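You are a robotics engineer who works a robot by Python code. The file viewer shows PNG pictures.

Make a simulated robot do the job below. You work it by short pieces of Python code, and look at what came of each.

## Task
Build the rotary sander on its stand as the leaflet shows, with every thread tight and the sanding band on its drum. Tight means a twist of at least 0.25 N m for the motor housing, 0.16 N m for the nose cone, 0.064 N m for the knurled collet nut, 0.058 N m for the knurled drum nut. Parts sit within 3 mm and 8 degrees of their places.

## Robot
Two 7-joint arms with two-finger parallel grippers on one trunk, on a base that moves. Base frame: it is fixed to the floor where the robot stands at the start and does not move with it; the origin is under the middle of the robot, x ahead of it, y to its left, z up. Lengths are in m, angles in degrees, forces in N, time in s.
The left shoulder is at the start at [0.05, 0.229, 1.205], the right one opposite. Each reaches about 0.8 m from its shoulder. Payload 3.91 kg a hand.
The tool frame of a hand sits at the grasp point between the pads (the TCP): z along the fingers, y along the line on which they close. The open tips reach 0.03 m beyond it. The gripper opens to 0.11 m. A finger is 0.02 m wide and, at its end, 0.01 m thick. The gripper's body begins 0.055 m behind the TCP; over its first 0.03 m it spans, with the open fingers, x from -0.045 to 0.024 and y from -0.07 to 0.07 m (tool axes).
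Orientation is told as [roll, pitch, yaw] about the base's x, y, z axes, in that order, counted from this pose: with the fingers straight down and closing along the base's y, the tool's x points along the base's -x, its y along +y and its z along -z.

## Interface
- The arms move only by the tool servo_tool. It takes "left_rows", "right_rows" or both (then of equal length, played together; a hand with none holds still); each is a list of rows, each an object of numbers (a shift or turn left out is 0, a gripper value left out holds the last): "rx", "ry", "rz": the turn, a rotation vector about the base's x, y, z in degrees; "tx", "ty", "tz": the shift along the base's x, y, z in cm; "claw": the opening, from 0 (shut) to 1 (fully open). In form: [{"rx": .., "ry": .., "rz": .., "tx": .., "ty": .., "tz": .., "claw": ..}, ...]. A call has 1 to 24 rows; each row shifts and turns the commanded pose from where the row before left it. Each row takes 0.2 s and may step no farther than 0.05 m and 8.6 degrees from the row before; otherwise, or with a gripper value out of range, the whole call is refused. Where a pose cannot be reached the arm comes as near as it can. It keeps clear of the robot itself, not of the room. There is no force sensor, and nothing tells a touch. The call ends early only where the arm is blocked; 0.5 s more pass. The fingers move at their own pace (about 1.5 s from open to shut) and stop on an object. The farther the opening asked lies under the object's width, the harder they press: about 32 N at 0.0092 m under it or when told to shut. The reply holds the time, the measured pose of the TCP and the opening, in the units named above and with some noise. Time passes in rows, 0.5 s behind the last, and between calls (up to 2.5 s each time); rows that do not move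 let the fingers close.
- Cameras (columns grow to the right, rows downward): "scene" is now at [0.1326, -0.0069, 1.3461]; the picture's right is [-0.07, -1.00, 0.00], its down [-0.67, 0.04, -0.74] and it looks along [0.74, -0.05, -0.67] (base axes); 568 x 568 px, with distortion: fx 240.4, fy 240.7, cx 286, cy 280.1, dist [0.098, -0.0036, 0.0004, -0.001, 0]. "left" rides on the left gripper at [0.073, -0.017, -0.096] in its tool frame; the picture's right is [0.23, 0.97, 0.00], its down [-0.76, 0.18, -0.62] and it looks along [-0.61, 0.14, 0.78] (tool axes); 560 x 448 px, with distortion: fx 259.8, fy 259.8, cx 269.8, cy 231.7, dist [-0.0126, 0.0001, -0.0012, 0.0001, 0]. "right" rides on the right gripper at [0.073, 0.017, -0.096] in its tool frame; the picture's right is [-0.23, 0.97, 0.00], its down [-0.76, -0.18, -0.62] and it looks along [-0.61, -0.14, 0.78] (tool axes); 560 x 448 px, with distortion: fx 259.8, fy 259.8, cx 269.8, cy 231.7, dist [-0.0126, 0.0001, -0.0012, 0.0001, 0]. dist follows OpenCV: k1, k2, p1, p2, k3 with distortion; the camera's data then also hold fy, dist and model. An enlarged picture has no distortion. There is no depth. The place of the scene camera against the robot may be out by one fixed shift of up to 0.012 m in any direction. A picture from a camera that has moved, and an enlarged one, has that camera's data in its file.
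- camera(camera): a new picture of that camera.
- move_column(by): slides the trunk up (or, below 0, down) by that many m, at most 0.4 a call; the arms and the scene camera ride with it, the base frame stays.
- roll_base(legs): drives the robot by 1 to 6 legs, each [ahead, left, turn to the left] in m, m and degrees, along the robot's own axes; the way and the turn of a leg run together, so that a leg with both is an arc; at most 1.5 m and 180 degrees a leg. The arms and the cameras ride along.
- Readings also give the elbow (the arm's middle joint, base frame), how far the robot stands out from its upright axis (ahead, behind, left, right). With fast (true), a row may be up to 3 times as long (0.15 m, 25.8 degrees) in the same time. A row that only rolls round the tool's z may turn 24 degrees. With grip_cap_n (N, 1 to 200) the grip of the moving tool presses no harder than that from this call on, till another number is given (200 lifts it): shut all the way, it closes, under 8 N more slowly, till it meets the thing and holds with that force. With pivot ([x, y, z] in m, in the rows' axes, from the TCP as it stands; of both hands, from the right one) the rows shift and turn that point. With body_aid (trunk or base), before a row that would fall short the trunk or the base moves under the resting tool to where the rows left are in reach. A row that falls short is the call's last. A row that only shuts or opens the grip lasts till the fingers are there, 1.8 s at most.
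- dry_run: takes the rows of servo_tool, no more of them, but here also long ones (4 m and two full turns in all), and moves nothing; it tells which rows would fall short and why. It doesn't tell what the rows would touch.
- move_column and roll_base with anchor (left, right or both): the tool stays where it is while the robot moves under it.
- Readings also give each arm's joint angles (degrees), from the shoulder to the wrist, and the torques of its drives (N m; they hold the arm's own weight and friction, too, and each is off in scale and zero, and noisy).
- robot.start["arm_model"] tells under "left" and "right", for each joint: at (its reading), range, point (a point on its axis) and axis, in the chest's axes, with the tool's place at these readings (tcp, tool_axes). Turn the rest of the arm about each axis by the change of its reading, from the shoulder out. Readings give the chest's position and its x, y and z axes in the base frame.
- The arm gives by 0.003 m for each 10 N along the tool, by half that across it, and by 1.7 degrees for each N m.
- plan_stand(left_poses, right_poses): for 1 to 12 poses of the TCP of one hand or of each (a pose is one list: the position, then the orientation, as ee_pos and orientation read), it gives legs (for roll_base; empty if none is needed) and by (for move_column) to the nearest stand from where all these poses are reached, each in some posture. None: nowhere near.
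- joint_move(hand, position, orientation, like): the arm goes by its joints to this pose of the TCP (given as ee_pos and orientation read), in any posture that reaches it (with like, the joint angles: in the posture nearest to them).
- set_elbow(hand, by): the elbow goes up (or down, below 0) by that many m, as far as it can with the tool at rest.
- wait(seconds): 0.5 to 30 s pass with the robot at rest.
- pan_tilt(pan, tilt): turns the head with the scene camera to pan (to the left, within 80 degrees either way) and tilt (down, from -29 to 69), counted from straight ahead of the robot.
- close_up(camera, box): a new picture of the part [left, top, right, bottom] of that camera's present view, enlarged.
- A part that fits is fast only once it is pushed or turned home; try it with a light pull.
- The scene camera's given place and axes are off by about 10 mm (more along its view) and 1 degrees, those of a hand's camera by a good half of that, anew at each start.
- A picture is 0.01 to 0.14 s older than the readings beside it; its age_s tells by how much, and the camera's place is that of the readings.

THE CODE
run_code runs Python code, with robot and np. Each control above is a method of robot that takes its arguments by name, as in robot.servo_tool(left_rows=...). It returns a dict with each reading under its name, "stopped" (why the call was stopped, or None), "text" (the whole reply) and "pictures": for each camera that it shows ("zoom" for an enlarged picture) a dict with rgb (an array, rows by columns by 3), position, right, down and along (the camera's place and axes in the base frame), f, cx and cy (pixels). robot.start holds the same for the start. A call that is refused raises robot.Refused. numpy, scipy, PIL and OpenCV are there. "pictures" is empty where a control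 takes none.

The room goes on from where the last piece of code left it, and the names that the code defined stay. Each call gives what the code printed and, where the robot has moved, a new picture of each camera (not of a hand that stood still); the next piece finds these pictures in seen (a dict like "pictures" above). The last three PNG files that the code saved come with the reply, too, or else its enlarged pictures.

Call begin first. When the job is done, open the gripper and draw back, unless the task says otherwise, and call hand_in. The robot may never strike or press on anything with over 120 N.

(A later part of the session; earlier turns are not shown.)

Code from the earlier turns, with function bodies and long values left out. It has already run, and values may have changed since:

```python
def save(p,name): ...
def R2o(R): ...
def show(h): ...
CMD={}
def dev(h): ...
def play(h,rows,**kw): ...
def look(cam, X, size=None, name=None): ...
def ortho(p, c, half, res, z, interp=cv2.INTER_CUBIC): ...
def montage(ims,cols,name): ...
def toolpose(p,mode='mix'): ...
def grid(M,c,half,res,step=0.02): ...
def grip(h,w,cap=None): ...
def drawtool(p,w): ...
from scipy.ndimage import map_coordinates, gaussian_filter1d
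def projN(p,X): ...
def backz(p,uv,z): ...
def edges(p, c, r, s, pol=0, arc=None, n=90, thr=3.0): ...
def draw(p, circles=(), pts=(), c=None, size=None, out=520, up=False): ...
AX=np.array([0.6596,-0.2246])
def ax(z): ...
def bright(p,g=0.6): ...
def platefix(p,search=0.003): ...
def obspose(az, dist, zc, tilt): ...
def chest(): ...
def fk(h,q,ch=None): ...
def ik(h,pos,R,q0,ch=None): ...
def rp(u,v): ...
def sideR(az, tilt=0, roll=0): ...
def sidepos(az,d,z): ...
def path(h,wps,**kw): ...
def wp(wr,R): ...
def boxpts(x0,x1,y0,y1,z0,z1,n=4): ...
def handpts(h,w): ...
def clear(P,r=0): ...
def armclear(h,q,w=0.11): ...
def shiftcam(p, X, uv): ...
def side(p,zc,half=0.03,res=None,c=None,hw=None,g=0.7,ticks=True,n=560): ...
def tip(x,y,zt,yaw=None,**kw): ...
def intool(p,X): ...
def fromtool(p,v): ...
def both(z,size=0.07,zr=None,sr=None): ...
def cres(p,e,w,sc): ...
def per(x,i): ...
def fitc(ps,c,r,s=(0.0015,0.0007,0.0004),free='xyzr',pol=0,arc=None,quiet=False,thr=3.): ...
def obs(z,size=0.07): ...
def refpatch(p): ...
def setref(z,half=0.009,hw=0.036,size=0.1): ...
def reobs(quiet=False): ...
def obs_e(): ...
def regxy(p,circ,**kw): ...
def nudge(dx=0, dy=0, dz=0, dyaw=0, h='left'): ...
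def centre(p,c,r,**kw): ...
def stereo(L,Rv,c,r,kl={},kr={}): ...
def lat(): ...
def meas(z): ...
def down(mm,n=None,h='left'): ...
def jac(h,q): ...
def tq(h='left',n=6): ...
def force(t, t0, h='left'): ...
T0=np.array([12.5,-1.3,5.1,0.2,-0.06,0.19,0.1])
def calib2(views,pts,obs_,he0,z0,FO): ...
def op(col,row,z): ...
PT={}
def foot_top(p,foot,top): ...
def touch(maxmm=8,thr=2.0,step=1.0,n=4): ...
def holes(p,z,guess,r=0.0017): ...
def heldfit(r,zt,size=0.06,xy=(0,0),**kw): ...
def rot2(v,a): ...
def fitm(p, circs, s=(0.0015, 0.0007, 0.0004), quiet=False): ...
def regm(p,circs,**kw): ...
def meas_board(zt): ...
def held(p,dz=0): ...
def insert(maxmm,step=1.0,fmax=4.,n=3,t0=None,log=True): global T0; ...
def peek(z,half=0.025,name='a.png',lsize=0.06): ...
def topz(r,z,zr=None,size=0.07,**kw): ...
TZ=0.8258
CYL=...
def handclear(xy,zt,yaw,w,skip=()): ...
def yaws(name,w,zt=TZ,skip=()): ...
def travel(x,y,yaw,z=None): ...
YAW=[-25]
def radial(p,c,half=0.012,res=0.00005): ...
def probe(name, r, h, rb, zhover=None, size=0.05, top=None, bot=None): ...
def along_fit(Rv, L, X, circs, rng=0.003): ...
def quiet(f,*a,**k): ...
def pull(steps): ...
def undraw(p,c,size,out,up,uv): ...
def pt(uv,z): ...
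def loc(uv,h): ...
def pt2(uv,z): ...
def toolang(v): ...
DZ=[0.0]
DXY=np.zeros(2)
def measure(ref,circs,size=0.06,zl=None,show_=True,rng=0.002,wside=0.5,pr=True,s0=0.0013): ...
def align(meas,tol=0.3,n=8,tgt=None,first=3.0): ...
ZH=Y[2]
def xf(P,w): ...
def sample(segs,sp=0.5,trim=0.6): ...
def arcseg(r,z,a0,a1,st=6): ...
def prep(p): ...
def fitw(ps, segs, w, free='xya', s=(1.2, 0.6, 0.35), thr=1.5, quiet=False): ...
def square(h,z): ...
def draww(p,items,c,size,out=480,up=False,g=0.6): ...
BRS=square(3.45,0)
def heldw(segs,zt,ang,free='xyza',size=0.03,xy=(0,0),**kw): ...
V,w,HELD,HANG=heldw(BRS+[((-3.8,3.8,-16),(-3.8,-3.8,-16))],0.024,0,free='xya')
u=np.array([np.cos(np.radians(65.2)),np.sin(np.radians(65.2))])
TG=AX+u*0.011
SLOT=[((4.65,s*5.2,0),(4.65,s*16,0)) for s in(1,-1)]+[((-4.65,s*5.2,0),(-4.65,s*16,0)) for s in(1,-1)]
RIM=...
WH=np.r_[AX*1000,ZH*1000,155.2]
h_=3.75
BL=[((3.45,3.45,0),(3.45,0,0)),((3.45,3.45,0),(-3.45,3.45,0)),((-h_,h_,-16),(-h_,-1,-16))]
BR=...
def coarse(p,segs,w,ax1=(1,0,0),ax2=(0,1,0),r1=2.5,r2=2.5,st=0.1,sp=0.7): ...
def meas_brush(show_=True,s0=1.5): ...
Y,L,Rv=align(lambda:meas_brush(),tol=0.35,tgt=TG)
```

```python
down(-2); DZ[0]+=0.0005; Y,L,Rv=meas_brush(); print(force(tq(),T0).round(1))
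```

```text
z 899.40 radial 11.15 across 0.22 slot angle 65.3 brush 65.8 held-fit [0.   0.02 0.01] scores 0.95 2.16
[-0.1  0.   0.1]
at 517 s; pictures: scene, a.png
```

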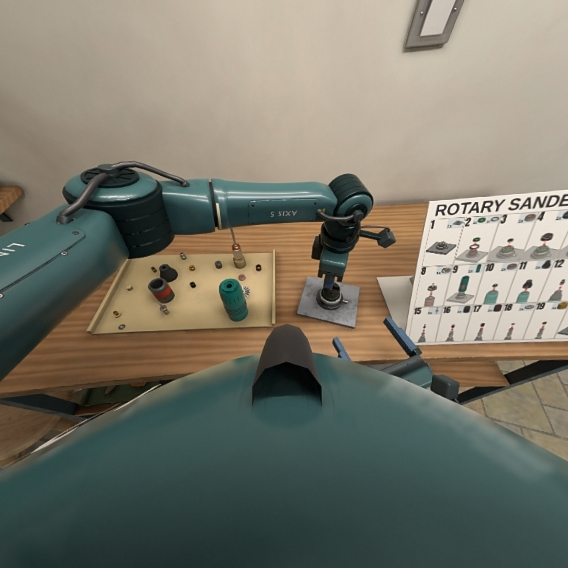

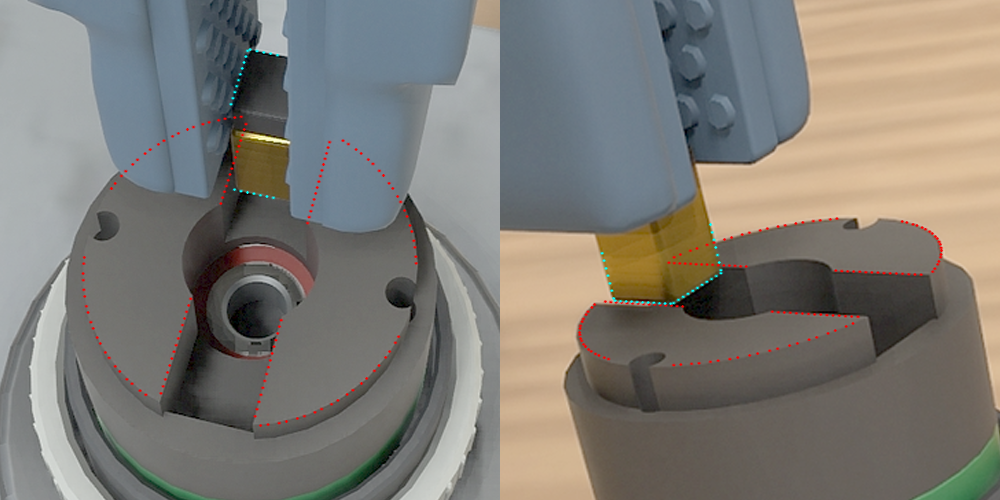

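```python
vv=np.array([-u[1],u[0]])
def trial(dr,da,fmax=2.5,depth=3):
    d=dr*u+da*vv; play('left',[dict(tz=0.15),dict(tx=float(d[0]/10),ty=float(d[1]/10)),dict(tz=-0.15)])
    meas_brush(show_=False); tot,F=insert(depth,fmax=fmax,t0=T0)
    if F[2]>fmax: down(-tot); return False
    return True
for dr,da in((-1.0,-0.2),(0,-0.6),(1.0,0),(0,1.2)):
    if trial(dr,da): print('in'); break
Y,L,Rv=meas_brush()
```

```text
z 899.63 radial 9.90 across -0.27 slot angle 65.2 brush 65.8 held-fit [ 0.05 -0.03 -0.  ] scores 0.94 2.17
1:(-0.1,-0.0,0.3) 2:(-0.0,0.2,0.4) 3:(-0.1,0.2,0.6)
tip z cmd 889.5 dev [-2.  -1.2  1.2]
in
z 896.18 radial 9.80 across -0.34 slot angle 65.9 brush 65.8 held-fit [-0.02 -0.01  0.08] scores 0.88 1.15
at 522 s; pictures: scene, left, a.png
```

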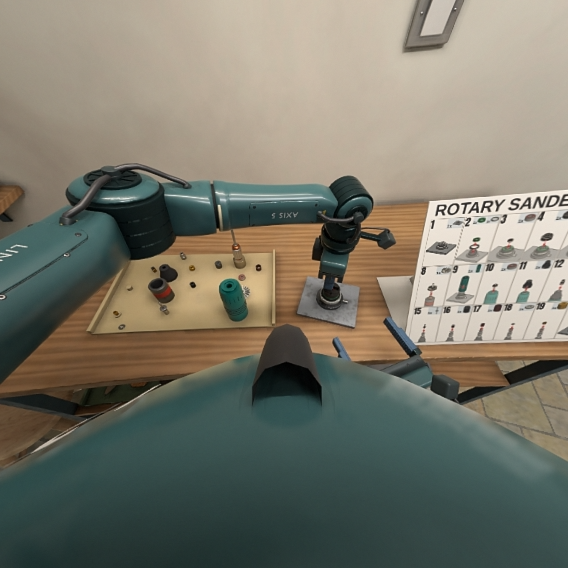

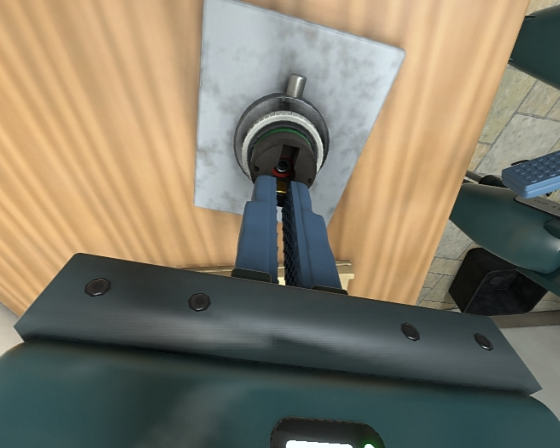

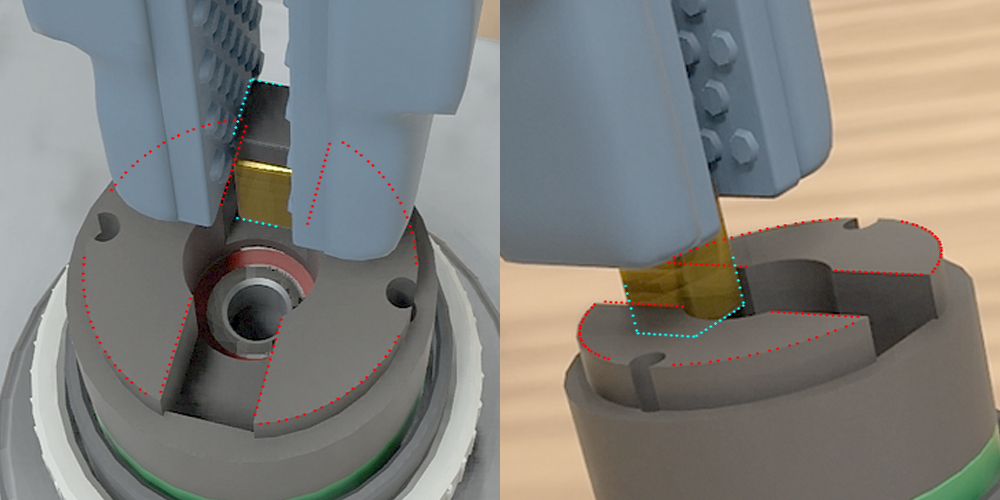

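```python
insert(9,fmax=2,t0=T0); down(-1)
def meas_brush_top():
    L=look('left',ax(0.886),size=0.075); p0=L['position'].copy(); L['position']=p0+np.r_[DXY,DZ[0]]
    wl,sc=coarse(L,SLOT+RIM,WH,r1=1.5,r2=1.5); wl=fitw(L,SLOT+RIM,wl,'xya',s=(0.4,0.3),quiet=True,thr=0.8); L['position']=L['position']-np.r_[wl[:2]-WH[:2],0]/1000
    DXY[:]=(L['position']-p0)[:2]; w=held(L)*1000; d=w[:2]-AX*1000; print('z %.2f radial %.2f across %.2f'%(w[2],d@u,d@[-u[1],u[0]]),'sc %.2f'%sc); return L
for i in range(4):
    L=meas_brush_top(); F=force(tq(n=5),T0); print('F radial %.1f'%(F[:2]@u),F.round(1))
    if F[:2]@u<-1.0 or i==3: break
    play('left',[dict(tx=float(u[0]*0.07),ty=float(u[1]*0.07))])
L,Rv=peek(0.885)
```

```text
1:(-0.2,0.2,0.5) 2:(-0.1,-0.1,0.5) 3:(-0.0,0.0,0.1) 4:(-0.1,0.1,0.9) 5:(-0.0,0.0,0.4) 6:(-0.0,-0.1,0.1) 7:(0.2,-0.0,2.3)
tip z cmd 882.5 dev [-2.1 -1.   2. ]
z 890.25 radial 10.70 across 0.15 sc 0.85
F radial -0.0 [-0.2  0.   0.8]
z 890.25 radial 10.68 across 0.10 sc 0.89
F radial -0.1 [-0.2 -0.   0.3]
z 890.25 radial 10.72 across 0.09 sc 0.89
F radial -0.1 [-0.1 -0.1  0.4]
z 890.25 radial 11.61 across -0.31 sc 0.89
F radial -0.1 [-0.1 -0.   0.6]
at 540 s; pictures: scene, left, a.png
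```

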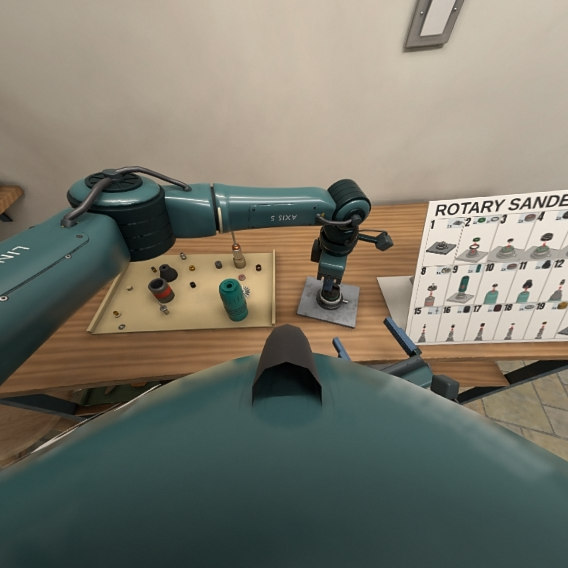

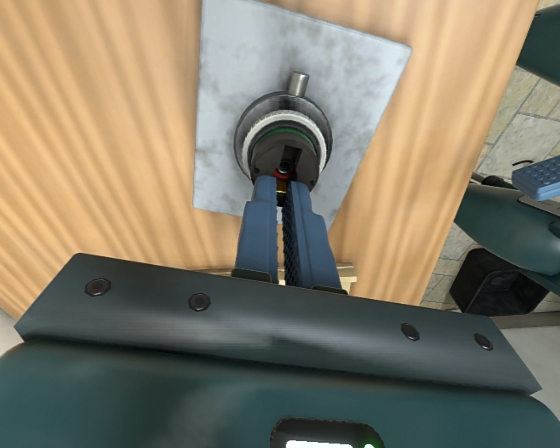

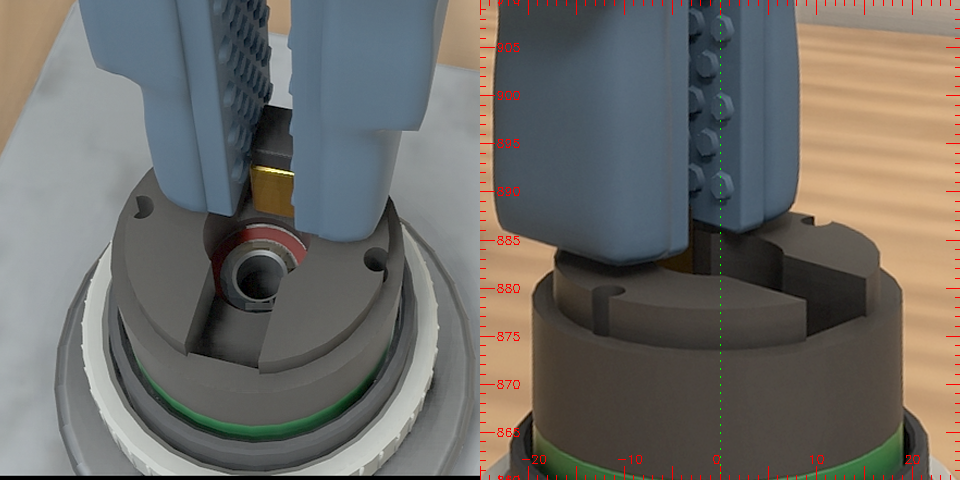

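```python
grip('left',0.013); down(-25,3); L,Rv=peek(0.885)
del CYL['brushA']; grip('left',0.018); yaws('brushB',0.018)
travel(*PT['brushB'][:2],45); tip(*PT['brushB'][:2],0.862); V=look('left',PT['brushB']-[0,0,0.008])
save(ortho(bright(V),PT['brushB'],0.016,0.00008,0.843)[0],'b.png')
```

```text
brushB -30:-2cone -15:-4cone 0:-3cone 15:1cone 30:7cone 45:12cone 60:14cone 75:11cone 90:6cone 105:0cone 120:-4cone 135:-3cone 150:-2cone 165:-4cone 180:-3cone 195:1cone 210:7cone 225:12cone 240:14cone 255:11cone 270:6cone
at 547 s; pictures: scene, left, a.png, b.png
```

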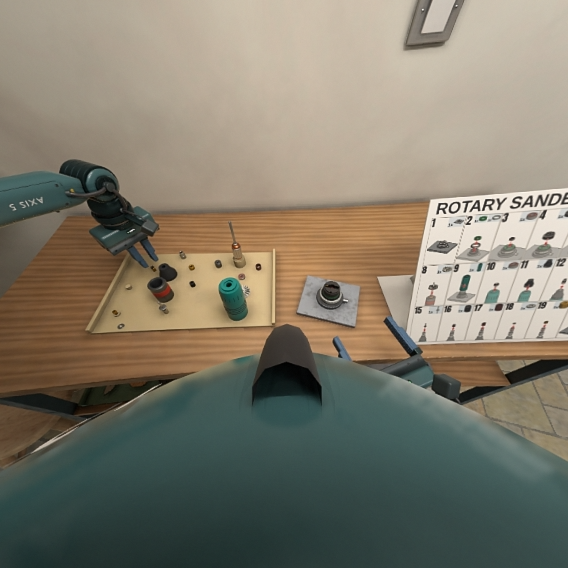

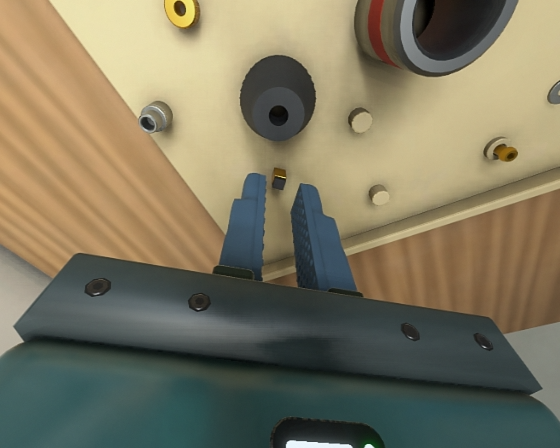

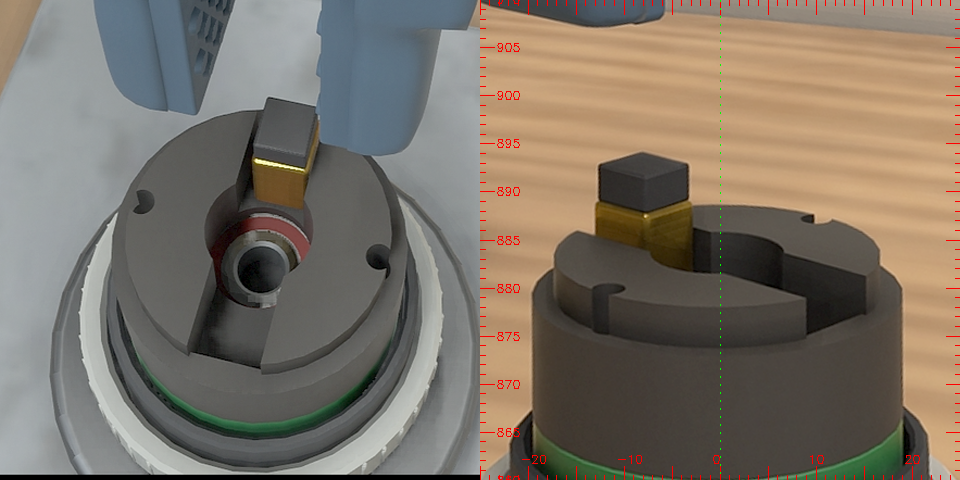

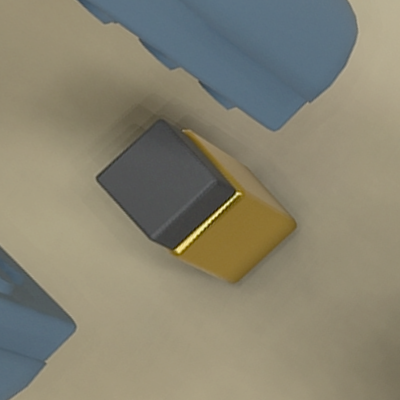

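```python
w,sc=coarse(V,BRS,np.r_[PT['brushB'][:2]*1000+[1.5,3.2],843,41.4]); w=fitw(V,BRS,w,'xya',s=(0.5,0.3))
tip(w[0]/1000,w[1]/1000,0.8368,w[3]); YAW[0]=w[3]
V,w,v,a=heldw(BRS,0.024,0)
R_=CMD['left'][1]; d=R_@(v-[0,0,0.0239])
if np.linalg.norm(d)>0.0006: play('left',[dict(tx=float(d[0]*100),ty=float(d[1]*100),tz=float(d[2]*100)+0.15),dict(tz=-0.15)]); V,w,v,a=heldw(BRS,0.024,0)
print(grip('left',0.0,cap=12)); down(-10,2)
V,w,HELD,HANG=heldw(BL,v[2],0,free='xy',xy=v[:2],s=(0.6,0.4,0.3))
save(draww(V,[(BL,w)],w[:3]/1000-[0,0,0.006],0.025,300,True),'b.png')
travel(*AX,65.7); u=-np.array([np.cos(np.radians(65.4)),np.sin(np.radians(65.4))]); vv=np.array([-u[1],u[0]]); TG=AX+u*0.0102
tip(*TG,0.897,65.7); reobs(); DXY[:]=0; DZ[0]=0.001
Y,L,Rv=meas_brush(s0=2.5)
```

```text
wire [827.4  222.65 843.    42.25   1.  ] of 48 inl 38 mad 0.037
wire [827.04 222.74 842.45  43.79   1.  ] of 48 inl 40 mad 0.048
in tool [ 0.26  0.29 24.35] angle 1.65 w 0.0174
0.0072
wire [827.22 222.7  852.45  42.14   1.  ] of 25 inl 15 mad 0.028
in tool [ 0.16  0.14 24.35] angle 0.0 w 0.0072
observer drift mm 0.03 0.0 cc 0.78
z 902.78 radial 10.62 across 1.74 slot angle 65.0 brush 65.4 held-fit [-0.27 -1.37  0.14] scores 0.42 1.74
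at 556 s; pictures: scene, left, b.png, a.png
```

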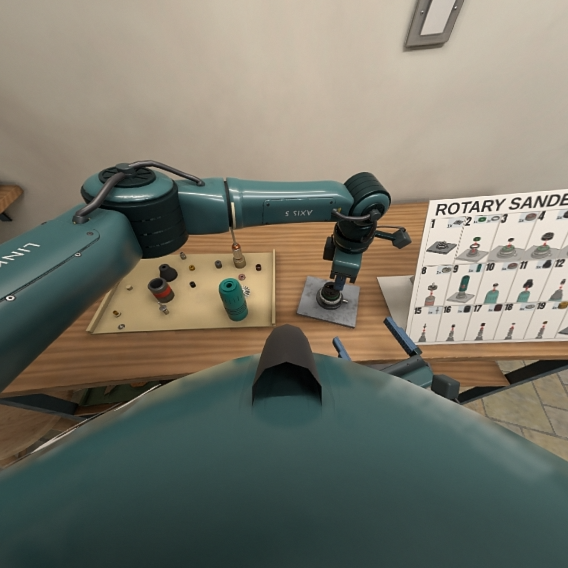

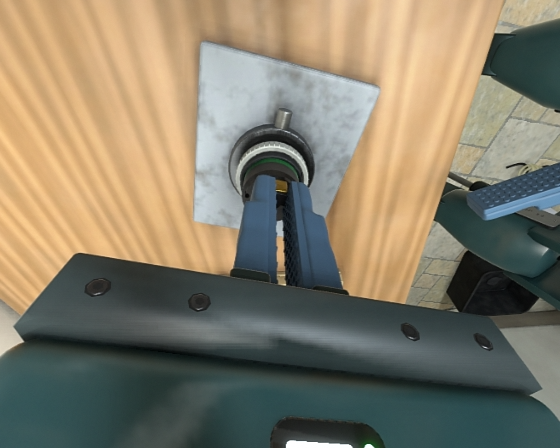

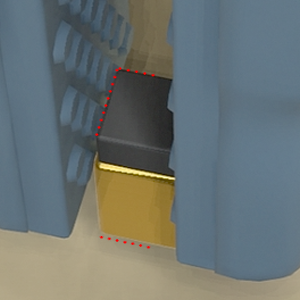

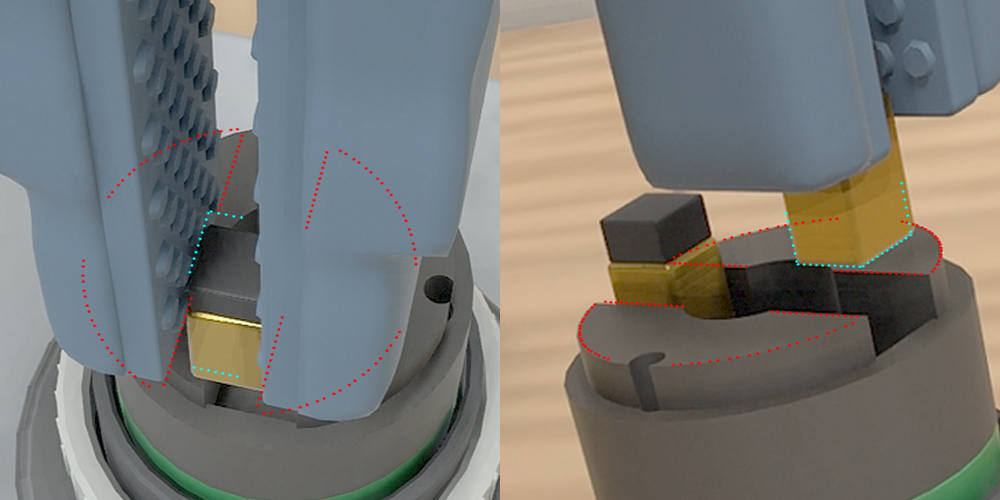

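```python
YAW[0]=65.7; travel(*TG,245.4,z=0.915); tip(*TG,0.897,245.4); show('left'); reobs(); DXY[:]=0; DZ[0]=0.001
BR0=BR; BR=[tuple((-a[0],-a[1],a[2]) for a in sg) for sg in BR0]
Y,L,Rv=meas_brush(s0=3.0)
```

```text
left [0.6537, -0.2354, 0.9272] [0.1, 0.0, -115.1] w 0.0072 q [77.6, -7.2, -91.1, 69.1, -101.7, 86.1, 149.8] t 563.5
observer drift mm -0.06 -0.08 cc 0.78
z 903.99 radial 13.28 across -1.66 slot angle 65.1 brush -114.9 held-fit [ 0.01 -0.12 -0.03] scores 0.63 2.11
at 564 s; pictures: scene, left, a.png
```

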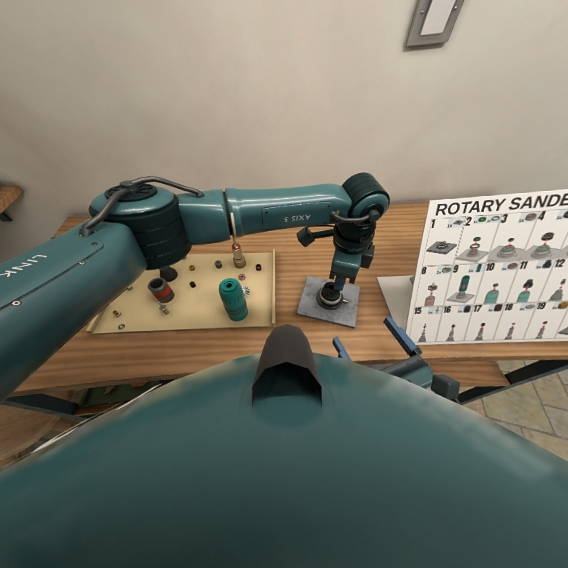

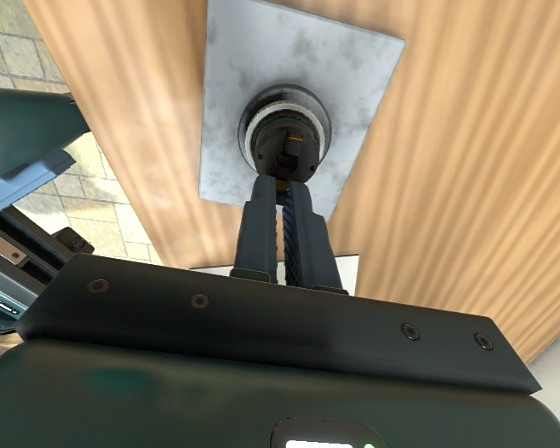

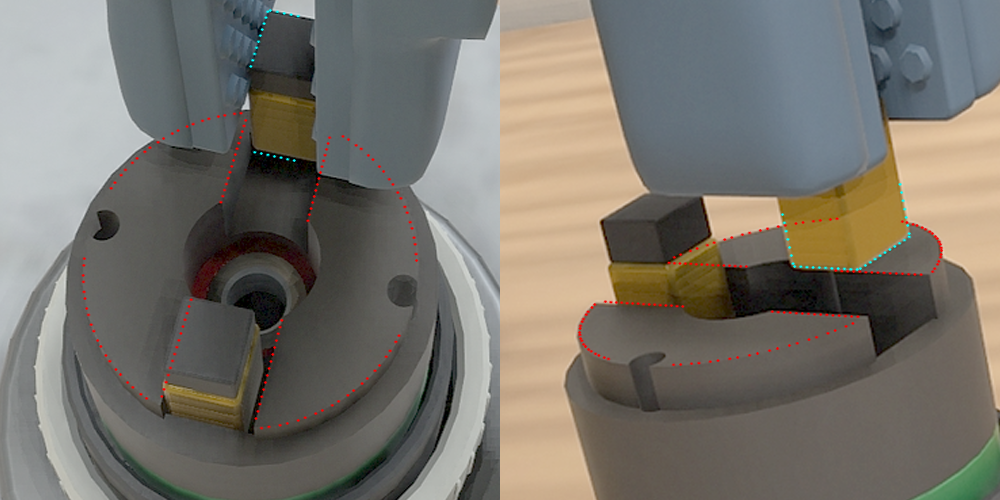

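```python
TG=AX+u*0.0101-vv*0.0001
d=(TG-Y[:2])*100; play('left',[dict(tx=float(d[0]),ty=float(d[1])),dict(tz=-0.25)])
Y,L,Rv=align(lambda:meas_brush(),tol=0.35,tgt=TG)
if np.linalg.norm(Y[:2]-TG)<0.0006:
    insert(14,fmax=2); L,Rv=peek(0.885,name='a.png')
```

```text
z 901.68 radial 10.55 across -0.80 slot angle 65.1 brush -114.9 held-fit [ 0.65 -0.38 -0.01] scores 0.63 1.97
z 901.27 radial 9.92 across -0.07 slot angle 65.1 brush -114.9 held-fit [-0.41 -0.9   0.  ] scores 0.65 1.99
1:(0.1,-0.1,-0.3) 2:(0.1,-0.1,-0.0) 3:(0.0,-0.1,-0.2) 4:(0.1,0.0,-0.8) 5:(-0.1,0.0,0.0) 6:(0.0,0.0,-0.0) 7:(0.1,-0.1,-0.2) 8:(0.1,0.1,0.2) 9:(0.1,-0.2,0.0) 10:(0.0,-0.1,-0.1) 11:(0.1,0.1,0.2) 12:(0.2,-0.1,1.6) 13:(0.2,0.4,4.6)
tip z cmd 881.5 dev [-1.7 -2.1  2. ]
at 585 s; pictures: scene, left, a.png
```

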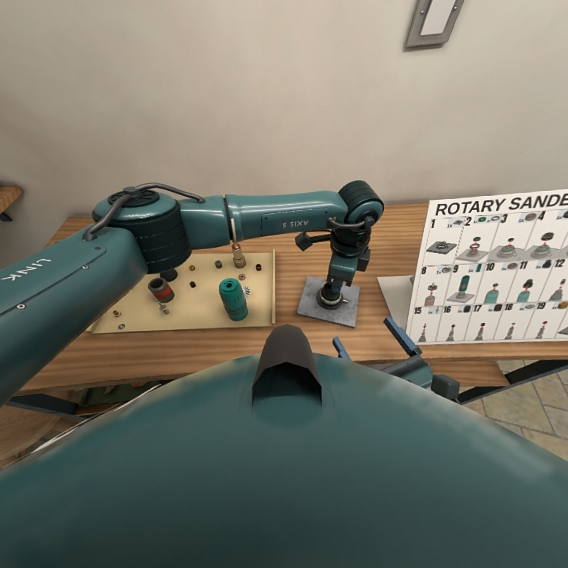

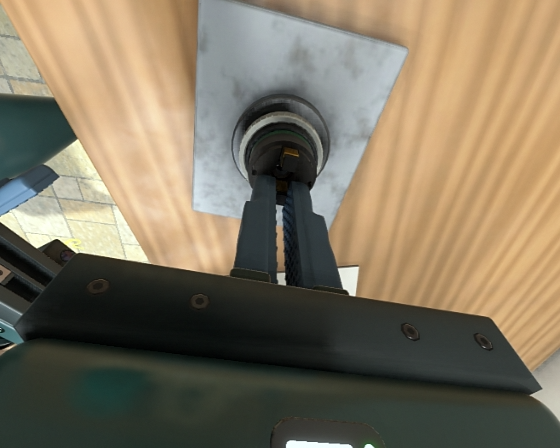

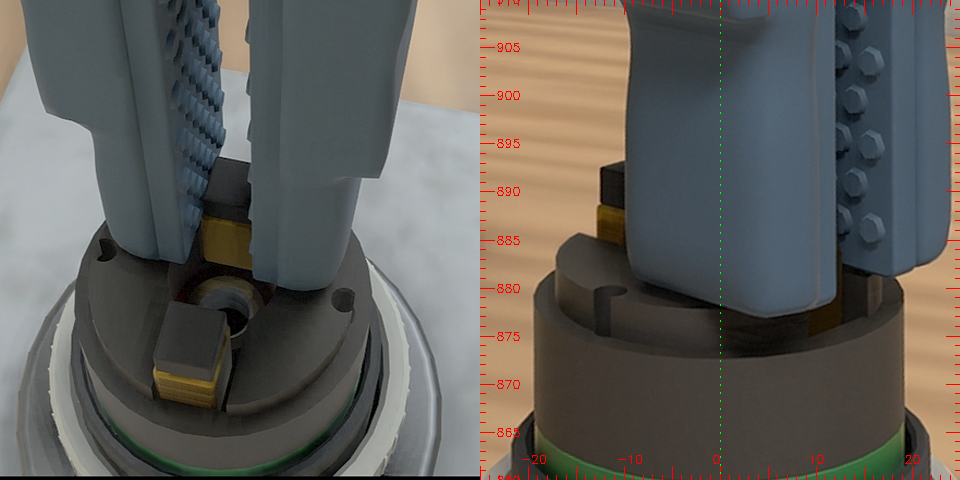

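```python
down(-2)
for i in range(5):
    L=look('left',ax(0.886),size=0.075); p0=L['position'].copy(); L['position']=p0+np.r_[DXY,DZ[0]]
    wl,sc=coarse(L,SLOT+RIM,WH,r1=1.5,r2=1.5); L['position']=L['position']-np.r_[wl[:2]-WH[:2],0]/1000; DXY[:]=(L['position']-p0)[:2]
    d=(held(L)[:2]-AX)*1000; F=force(tq(n=4),T0); print('radial %.2f across %.2f sc %.2f'%(d@u,d@vv,sc),'F radial %.1f'%(F[:2]@u),F.round(1))
    if F[:2]@u<-1.0 or d@u>10.8 or i==3: break
    play('left',[dict(tx=float(u[0]*0.06),ty=float(u[1]*0.06))])
grip('left',0.013); down(-25,3)
travel(*AX,155.2-90-45,z=0.93); tip(*AX,0.915); reobs()
def holder_state():
    L=look('left',ax(0.886),size=0.06); L['position']=L['position']+[0,0,0.001]
    wl,sc=coarse(L,SLOT+RIM,WH,r1=3,r2=3); wl=fitw(L,SLOT+RIM,wl,'xya',s=(0.4,0.3),thr=0.8); L['position']=L['position']-np.r_[wl[:2]-WH[:2],0]/1000; it=[(SLOT+RIM,np.r_[WH[:3],wl[3]])]
    for s in(1,-1):
        w,sc=coarse(L,BRS,np.r_[AX*1000+s*u*11,890.2,65.3],r1=2,r2=2); w=fitw(L,BRS,w,'xya',s=(0.4,0.3)); d=w[:2]-AX*1000; print('radial %.2f across %.2f'%(s*d@u,d@vv)); it.append((BRS,w))
    Rv=obs(0.885,0.06)
    montage([draww(L,it,ax(0.886),0.05,480,True,0.5),side(Rv,0.882,0.024,n=480)],2,'a.png')
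holder_state()
```

```text
radial 12.68 across -0.26 sc 0.68 F radial -0.0 [0.  0.  0.1]
observer drift mm -0.0 0.02 cc 0.8
wire [ 662.38 -225.59  883.55  155.21    1.  ] of 160 inl 68 mad 0.09
wire [ 654.06 -234.79  890.2    65.28    1.  ] of 48 inl 31 mad 0.034
radial 11.57 across -0.80
wire [ 662.59 -216.42  890.2    64.43    1.  ] of 48 inl 22 mad 0.072
radial 8.68 across -0.68
at 598 s; pictures: scene, left, a.png
```

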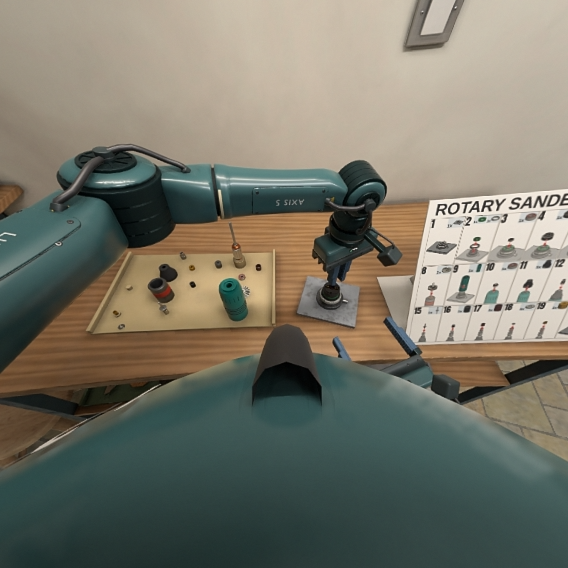

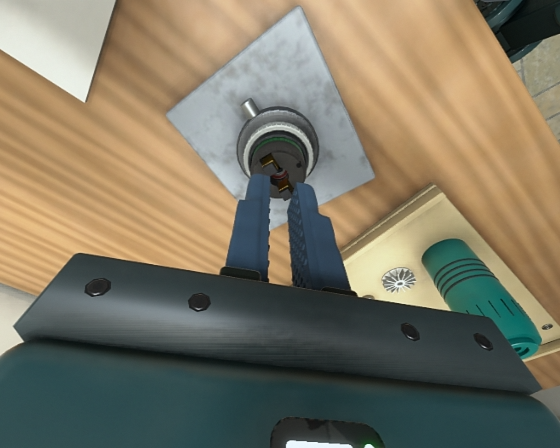

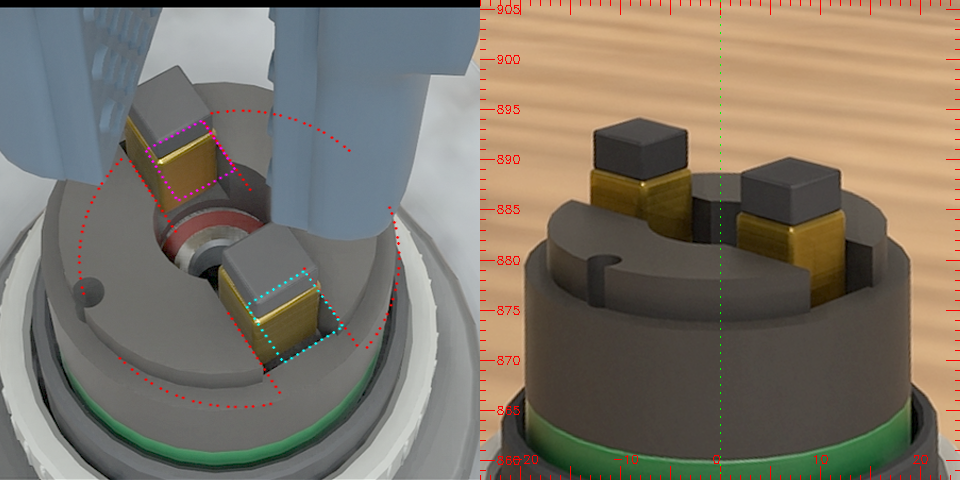

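```python
def rezero_plate():
    p=look('left',ax(0.834),size=0.17); p['position']=p['position']+[0,0,0.001]; e=platefix(p,0.008); print('plate',e,'dev',dev('left')[:3].round(1))
    if e is not None and e[1]>=6: CMD['left'][0]=CMD['left'][0]-np.r_[e[0],0]/1000
    DXY[:]=0
grip('left',0.05); rezero_plate(); tip(*AX,0.92); rezero_plate(); holder_state()
```

```text
plate (array([3.8 , 1.66]), 35) dev [-3.4 -2.8 -0.3]
plate (array([-0.64, -0.63]), 36) dev [1.4 1.5 1.2]
wire [ 660.2  -223.78  883.55  155.34    1.  ] of 160 inl 86 mad 0.047
wire [ 656.06 -233.14  890.2    66.01    1.  ] of 48 inl 34 mad 0.069
radial 9.24 across 0.34
wire [ 665.24 -214.1   890.2    66.69    1.  ] of 48 inl 27 mad 0.059
radial 11.90 across 0.75
at 600 s; pictures: scene, left, a.png
```

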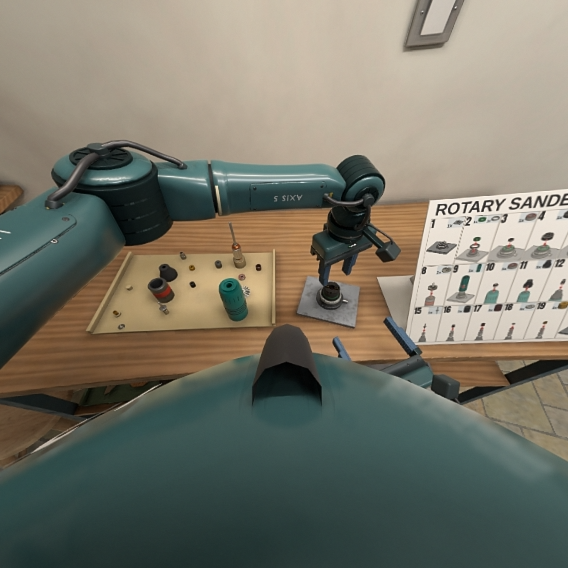

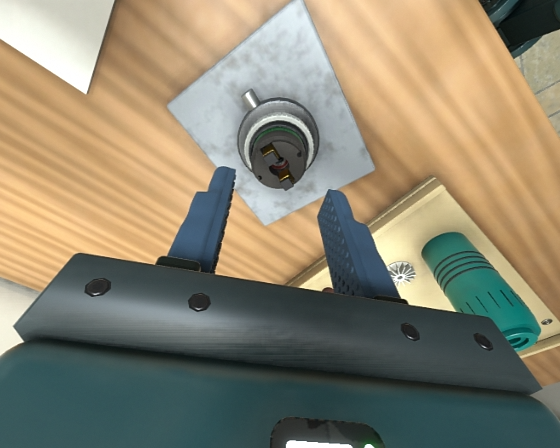

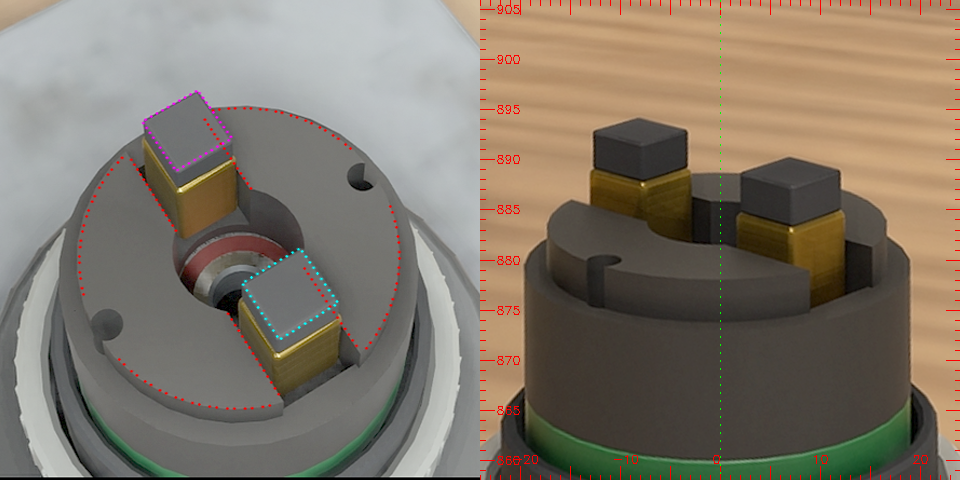

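```python
grip('left',0.014); P2=AX+u*0.0096
travel(*P2,245.4,z=0.92); tip(*P2,0.90,245.4); rezero_plate(); tip(*P2,0.897)
def brush_in_tool():
    pos,R=CMD['left']; L=look('left',np.r_[P2,0.888],size=0.04); L['position']=L['position']+[0,0,0.001]
    w,sc=coarse(L,BRS,np.r_[P2*1000,891.3,65.3],r1=2.5,r2=2.5); w=fitw(L,BRS,w,'xya',s=(0.4,0.3)); return L,w
L,w=brush_in_tool(); save(draww(L,[(BRS,w)],np.r_[P2,0.888],0.035,400,True),'a.png')
tip(w[0]/1000,w[1]/1000,0.8845); print(force(tq(),tq()).round(1),dev('left')[:3]); L,Rv=peek(0.885,name='b.png')
```

```text
plate (array([-0.59,  0.97]), 27) dev [ 0.9 -1.2  0.2]
wire [ 656.19 -231.59  891.3    68.77    1.  ] of 48 inl 29 mad 0.084
[ 0.1 -0.   0.4] [ 0.9104 -1.9105  0.9   ]
at 617 s; pictures: scene, left, a.png, b.png
```

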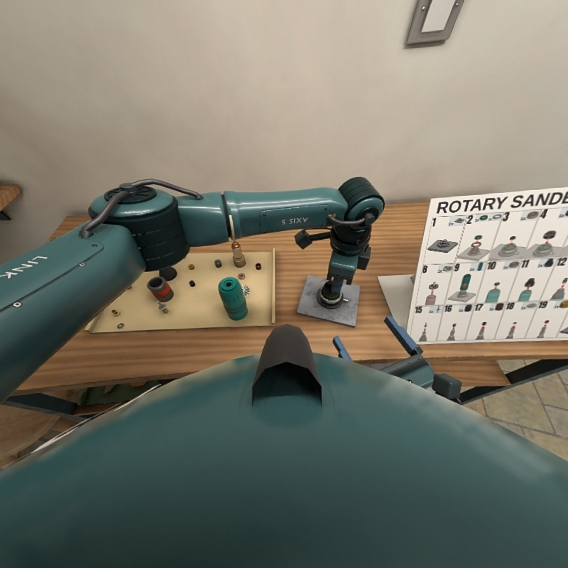

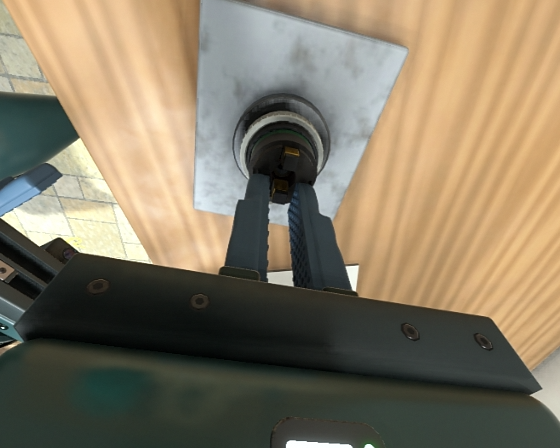

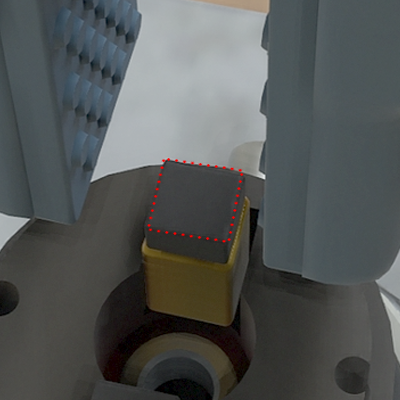

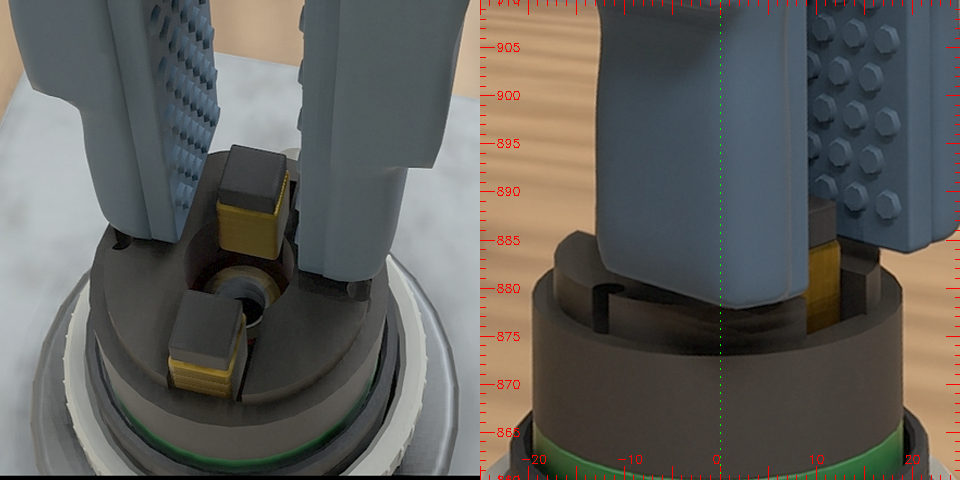

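```python
T0=tq(); print(grip('left',0.0,cap=8))
for i in range(2):
    play('left',[dict(tx=float(u[0]*0.1),ty=float(u[1]*0.1))]); F=force(tq(n=4),T0); print('F radial %.1f'%(F[:2]@u),F.round(1))
grip('left',0.013); down(-25,3)
def holder_state():
    L=look('left',ax(0.886),size=0.06); L['position']=L['position']+[0,0,0.001]
    wl,sc=coarse(L,SLOT+RIM,WH,r1=3,r2=3); wl=fitw(L,SLOT+RIM,wl,'xya',s=(0.4,0.3),thr=0.8); L['position']=L['position']-np.r_[wl[:2]-WH[:2],0]/1000; it=[(SLOT+RIM,np.r_[WH[:3],wl[3]])]
    for s in(1,-1):
        w,sc=coarse(L,BRS,np.r_[AX*1000+s*u*11,891.0,65.3],r1=2,r2=2); w=fitw(L,BRS,w,'xya',s=(0.4,0.3)); d=w[:2]-AX*1000; print('radial %.2f across %.2f'%(s*d@u,d@vv)); it.append((BRS,w))
    Rv=obs(0.885,0.06)
    montage([draww(L,it,ax(0.886),0.05,480,True,0.5),side(Rv,0.882,0.024,n=480)],2,'a.png')
YAW[0]=245.4; travel(*AX,-24.8,z=0.93); grip('left',0.05); tip(*AX,0.92); rezero_plate(); reobs(); holder_state()
```

```text
0.0077
F radial 0.0 [-0.1  0.   0.2]
F radial -0.1 [-0.   0.1  0.2]
plate (array([-0.24,  0.98]), 44) dev [ 0.2 -1.9  0.8]
observer drift mm -0.02 -0.05 cc 0.79
wire [ 660.42 -223.51  883.55  155.39    1.  ] of 160 inl 75 mad 0.093
wire [ 654.85 -235.01  891.     66.74    1.  ] of 48 inl 37 mad 0.047
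radial 11.44 across 0.02
wire [ 664.76 -214.43  891.     67.39    1.  ] of 48 inl 34 mad 0.068
radial 11.39 across 0.46
at 637 s; pictures: scene, left, a.png
```

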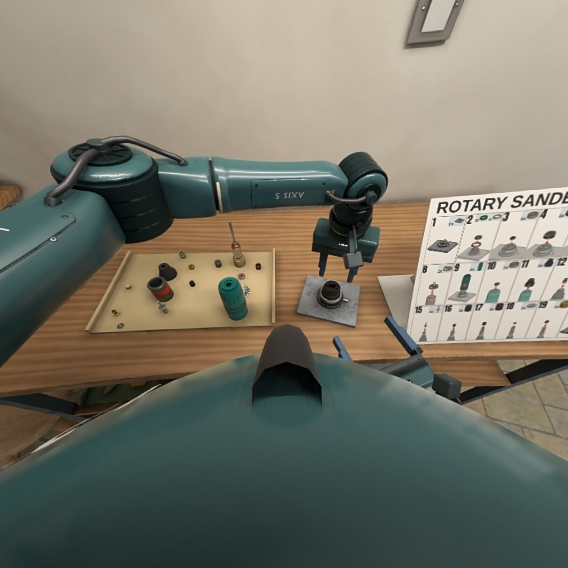

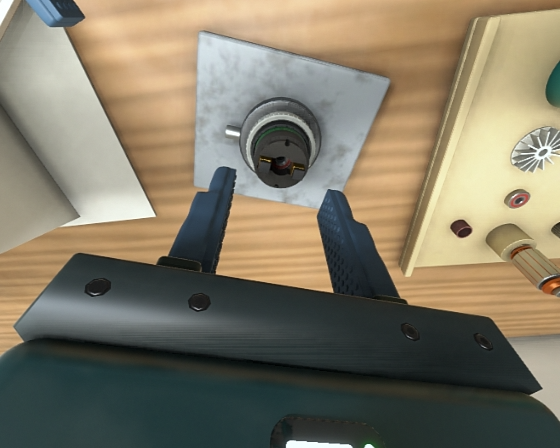

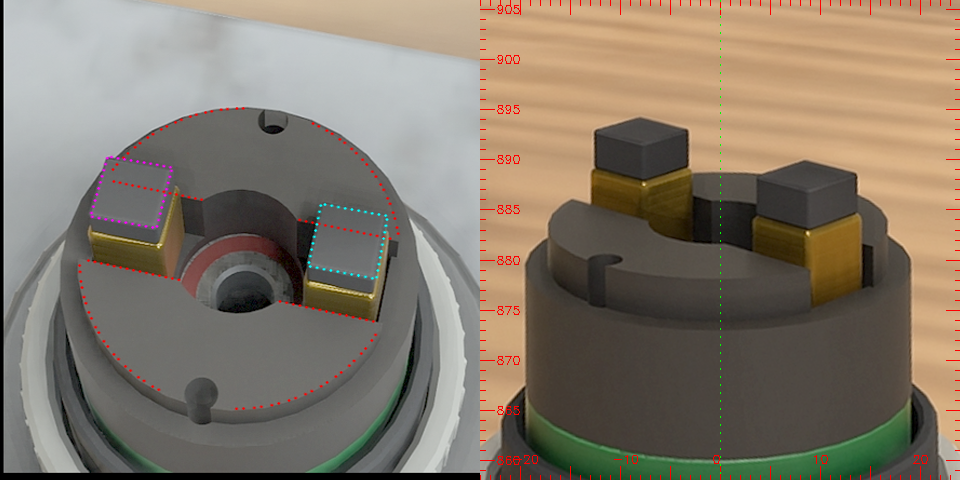

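```python
del CYL['brushB']; yaws('stator',0.052,zt=0.855); yaws('arm',0.035,zt=0.94,skip=('armbase',))
travel(*PT['stator'][:2],0); grip('left',0.054); tip(*PT['stator'][:2],0.895); print(dev('left')[:3])
V=look('left',PT['stator']-[0,0,0.028],size=0.11)
save(draw(bright(V),[np.r_[PT['stator'],0.019],np.r_[PT['stator'][:2],TZ,0.019]],up=True),'a.png')
```

```text
stator -30:20mandrel -15:20peg2 0:25peg2 15:28drum 30:28drum 45:20cone 60:14cone 75:7mandrel 90:4mandrel 105:5mandrel 120:4mandrel 135:10mandrel 150:20mandrel 165:20peg2 180:25peg2 195:28drum 210:28drum 225:20cone 240:14cone 255:7mandrel 270:4mandrel
arm -30:98cnut -15:98cnut 0:98cnut 15:98cnut 30:98cnut 45:98housing 60:94housing 75:94housing 90:95housing 105:94housing 120:96housing 135:97housing 150:98cnut 165:98cnut 180:98cnut 195:98cnut 210:98cnut 225:95housing 240:94housing 255:94housing 270:95housing
[-0.6487 -0.3421 -0.9   ]
at 642 s; pictures: scene, left, a.png
```

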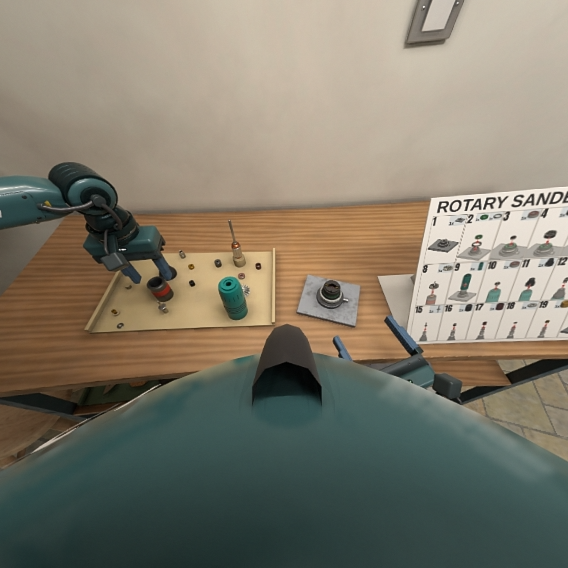

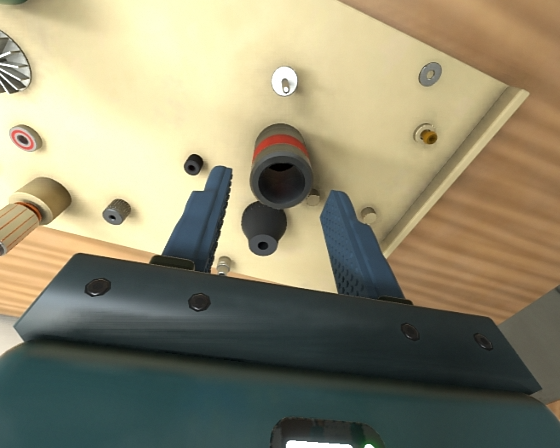

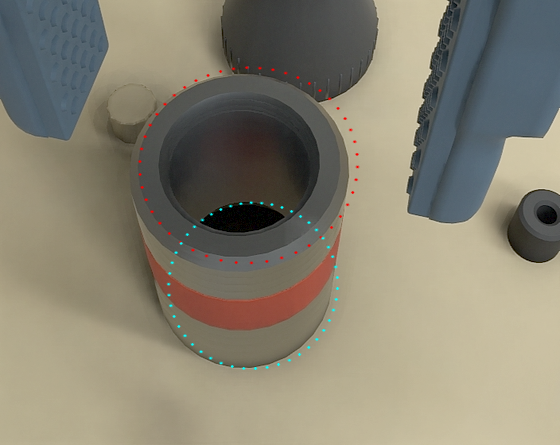

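```python
TZ=0.8265
b=fitc(V,np.r_[0.7345,0.1802,TZ],0.0195,free='xyr',s=(0.002,0.001,0.0005),arc=(-75,75))
t=fitc(V,np.r_[b[:2],0.8825],0.0142,free='xyr',s=(0.0012,0.0007,0.0004))
def zfrom(p,t,xy):
    o=p['position']; d=t[:3]-o; k=((xy-o[:2])@d[:2])/(d[:2]@d[:2]); X=o+k*d; print('top',(X*1000).round(2),'r %.2f'%(t[3]*k*1000),'miss',((X[:2]-xy)*1000).round(2)); return np.r_[X,t[3]*k]
t=zfrom(V,t,b[:2])
rb=[fitc(V,np.r_[b[:2],TZ+h],b[3],free='z',s=(0.002,0.001,0.0005),arc=(-60,60)) for h in(0.02,0.036)]
save(draw(bright(V),[b,t]+rb,up=True),'a.png')
```

```text
circle [734.92 180.69 826.5   19.52] n 38 inl 37 mad 0.028
circle [734.43 180.48 882.5   14.1 ] n 81 inl 81 mad 0.018
top [734.94 180.64 881.52] r 14.20 miss [ 0.02 -0.05]
circle [734.92 180.69 850.4   19.52] n 30 inl 30 mad 0.037
circle [734.92 180.69 866.62  19.52] n 30 inl 29 mad 0.03
at 642 s; pictures: a.png
```

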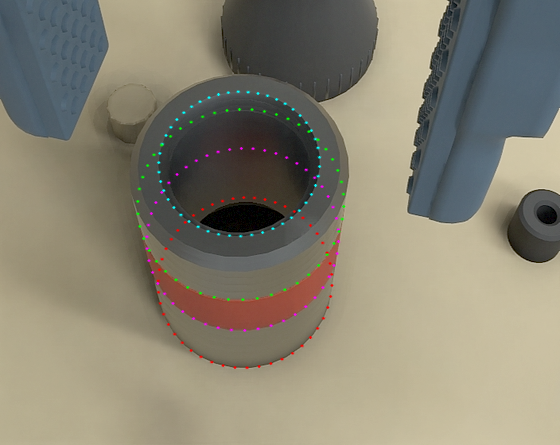

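```python
tip(b[0],b[1],0.8615); print(grip('left',0.025,cap=20)); down(-10,2)
V,f,HELD=heldfit(0.0142,0.010,size=0.06,s=(0.0012,0.0007,0.0004))
del CYL['stator']
travel(*AX,14,z=1.01); tip(*AX,0.9335); rezero_plate(); reobs(); DZ[0]=0.0005
STA=[(-0.055,0.0195,(-80,80)),(-0.0311,0.0195,(-60,60)),(-0.0149,0.0195,(-50,50))]
L=look('left',ax(0.90),size=0.09); Rv=obs(0.905,0.085); X=held(L)
HREF=arcseg(19.05,-4.6,-30,110)+arcseg(19.8,-19.25,-20,100)
montage([draww(L,[(HREF,WH),(arcseg(19.5,-55,-180,180),np.r_[X*1000,0])],ax(0.90),0.07,500,True,0.5),draww(Rv,[(SLOT+RIM,WH),(arcseg(19.5,-55,-180,180),np.r_[X*1000,0])],ax(0.90),0.06,500,False,0.5)],2,'a.png'); print(X)
```

```text
0.038
circle [735.09 180.7  891.54  14.2 ] n 86 inl 85 mad 0.017
in tool [-0.15  0.02  9.96] w 0.038
plate (array([ 0.21, -1.1 ]), 27) dev [-0.5  0.   0.2]
observer drift mm -0.04 0.13 cc 0.8
[ 0.6595 -0.2234  0.9535]
at 651 s; pictures: scene, left, a.png
```

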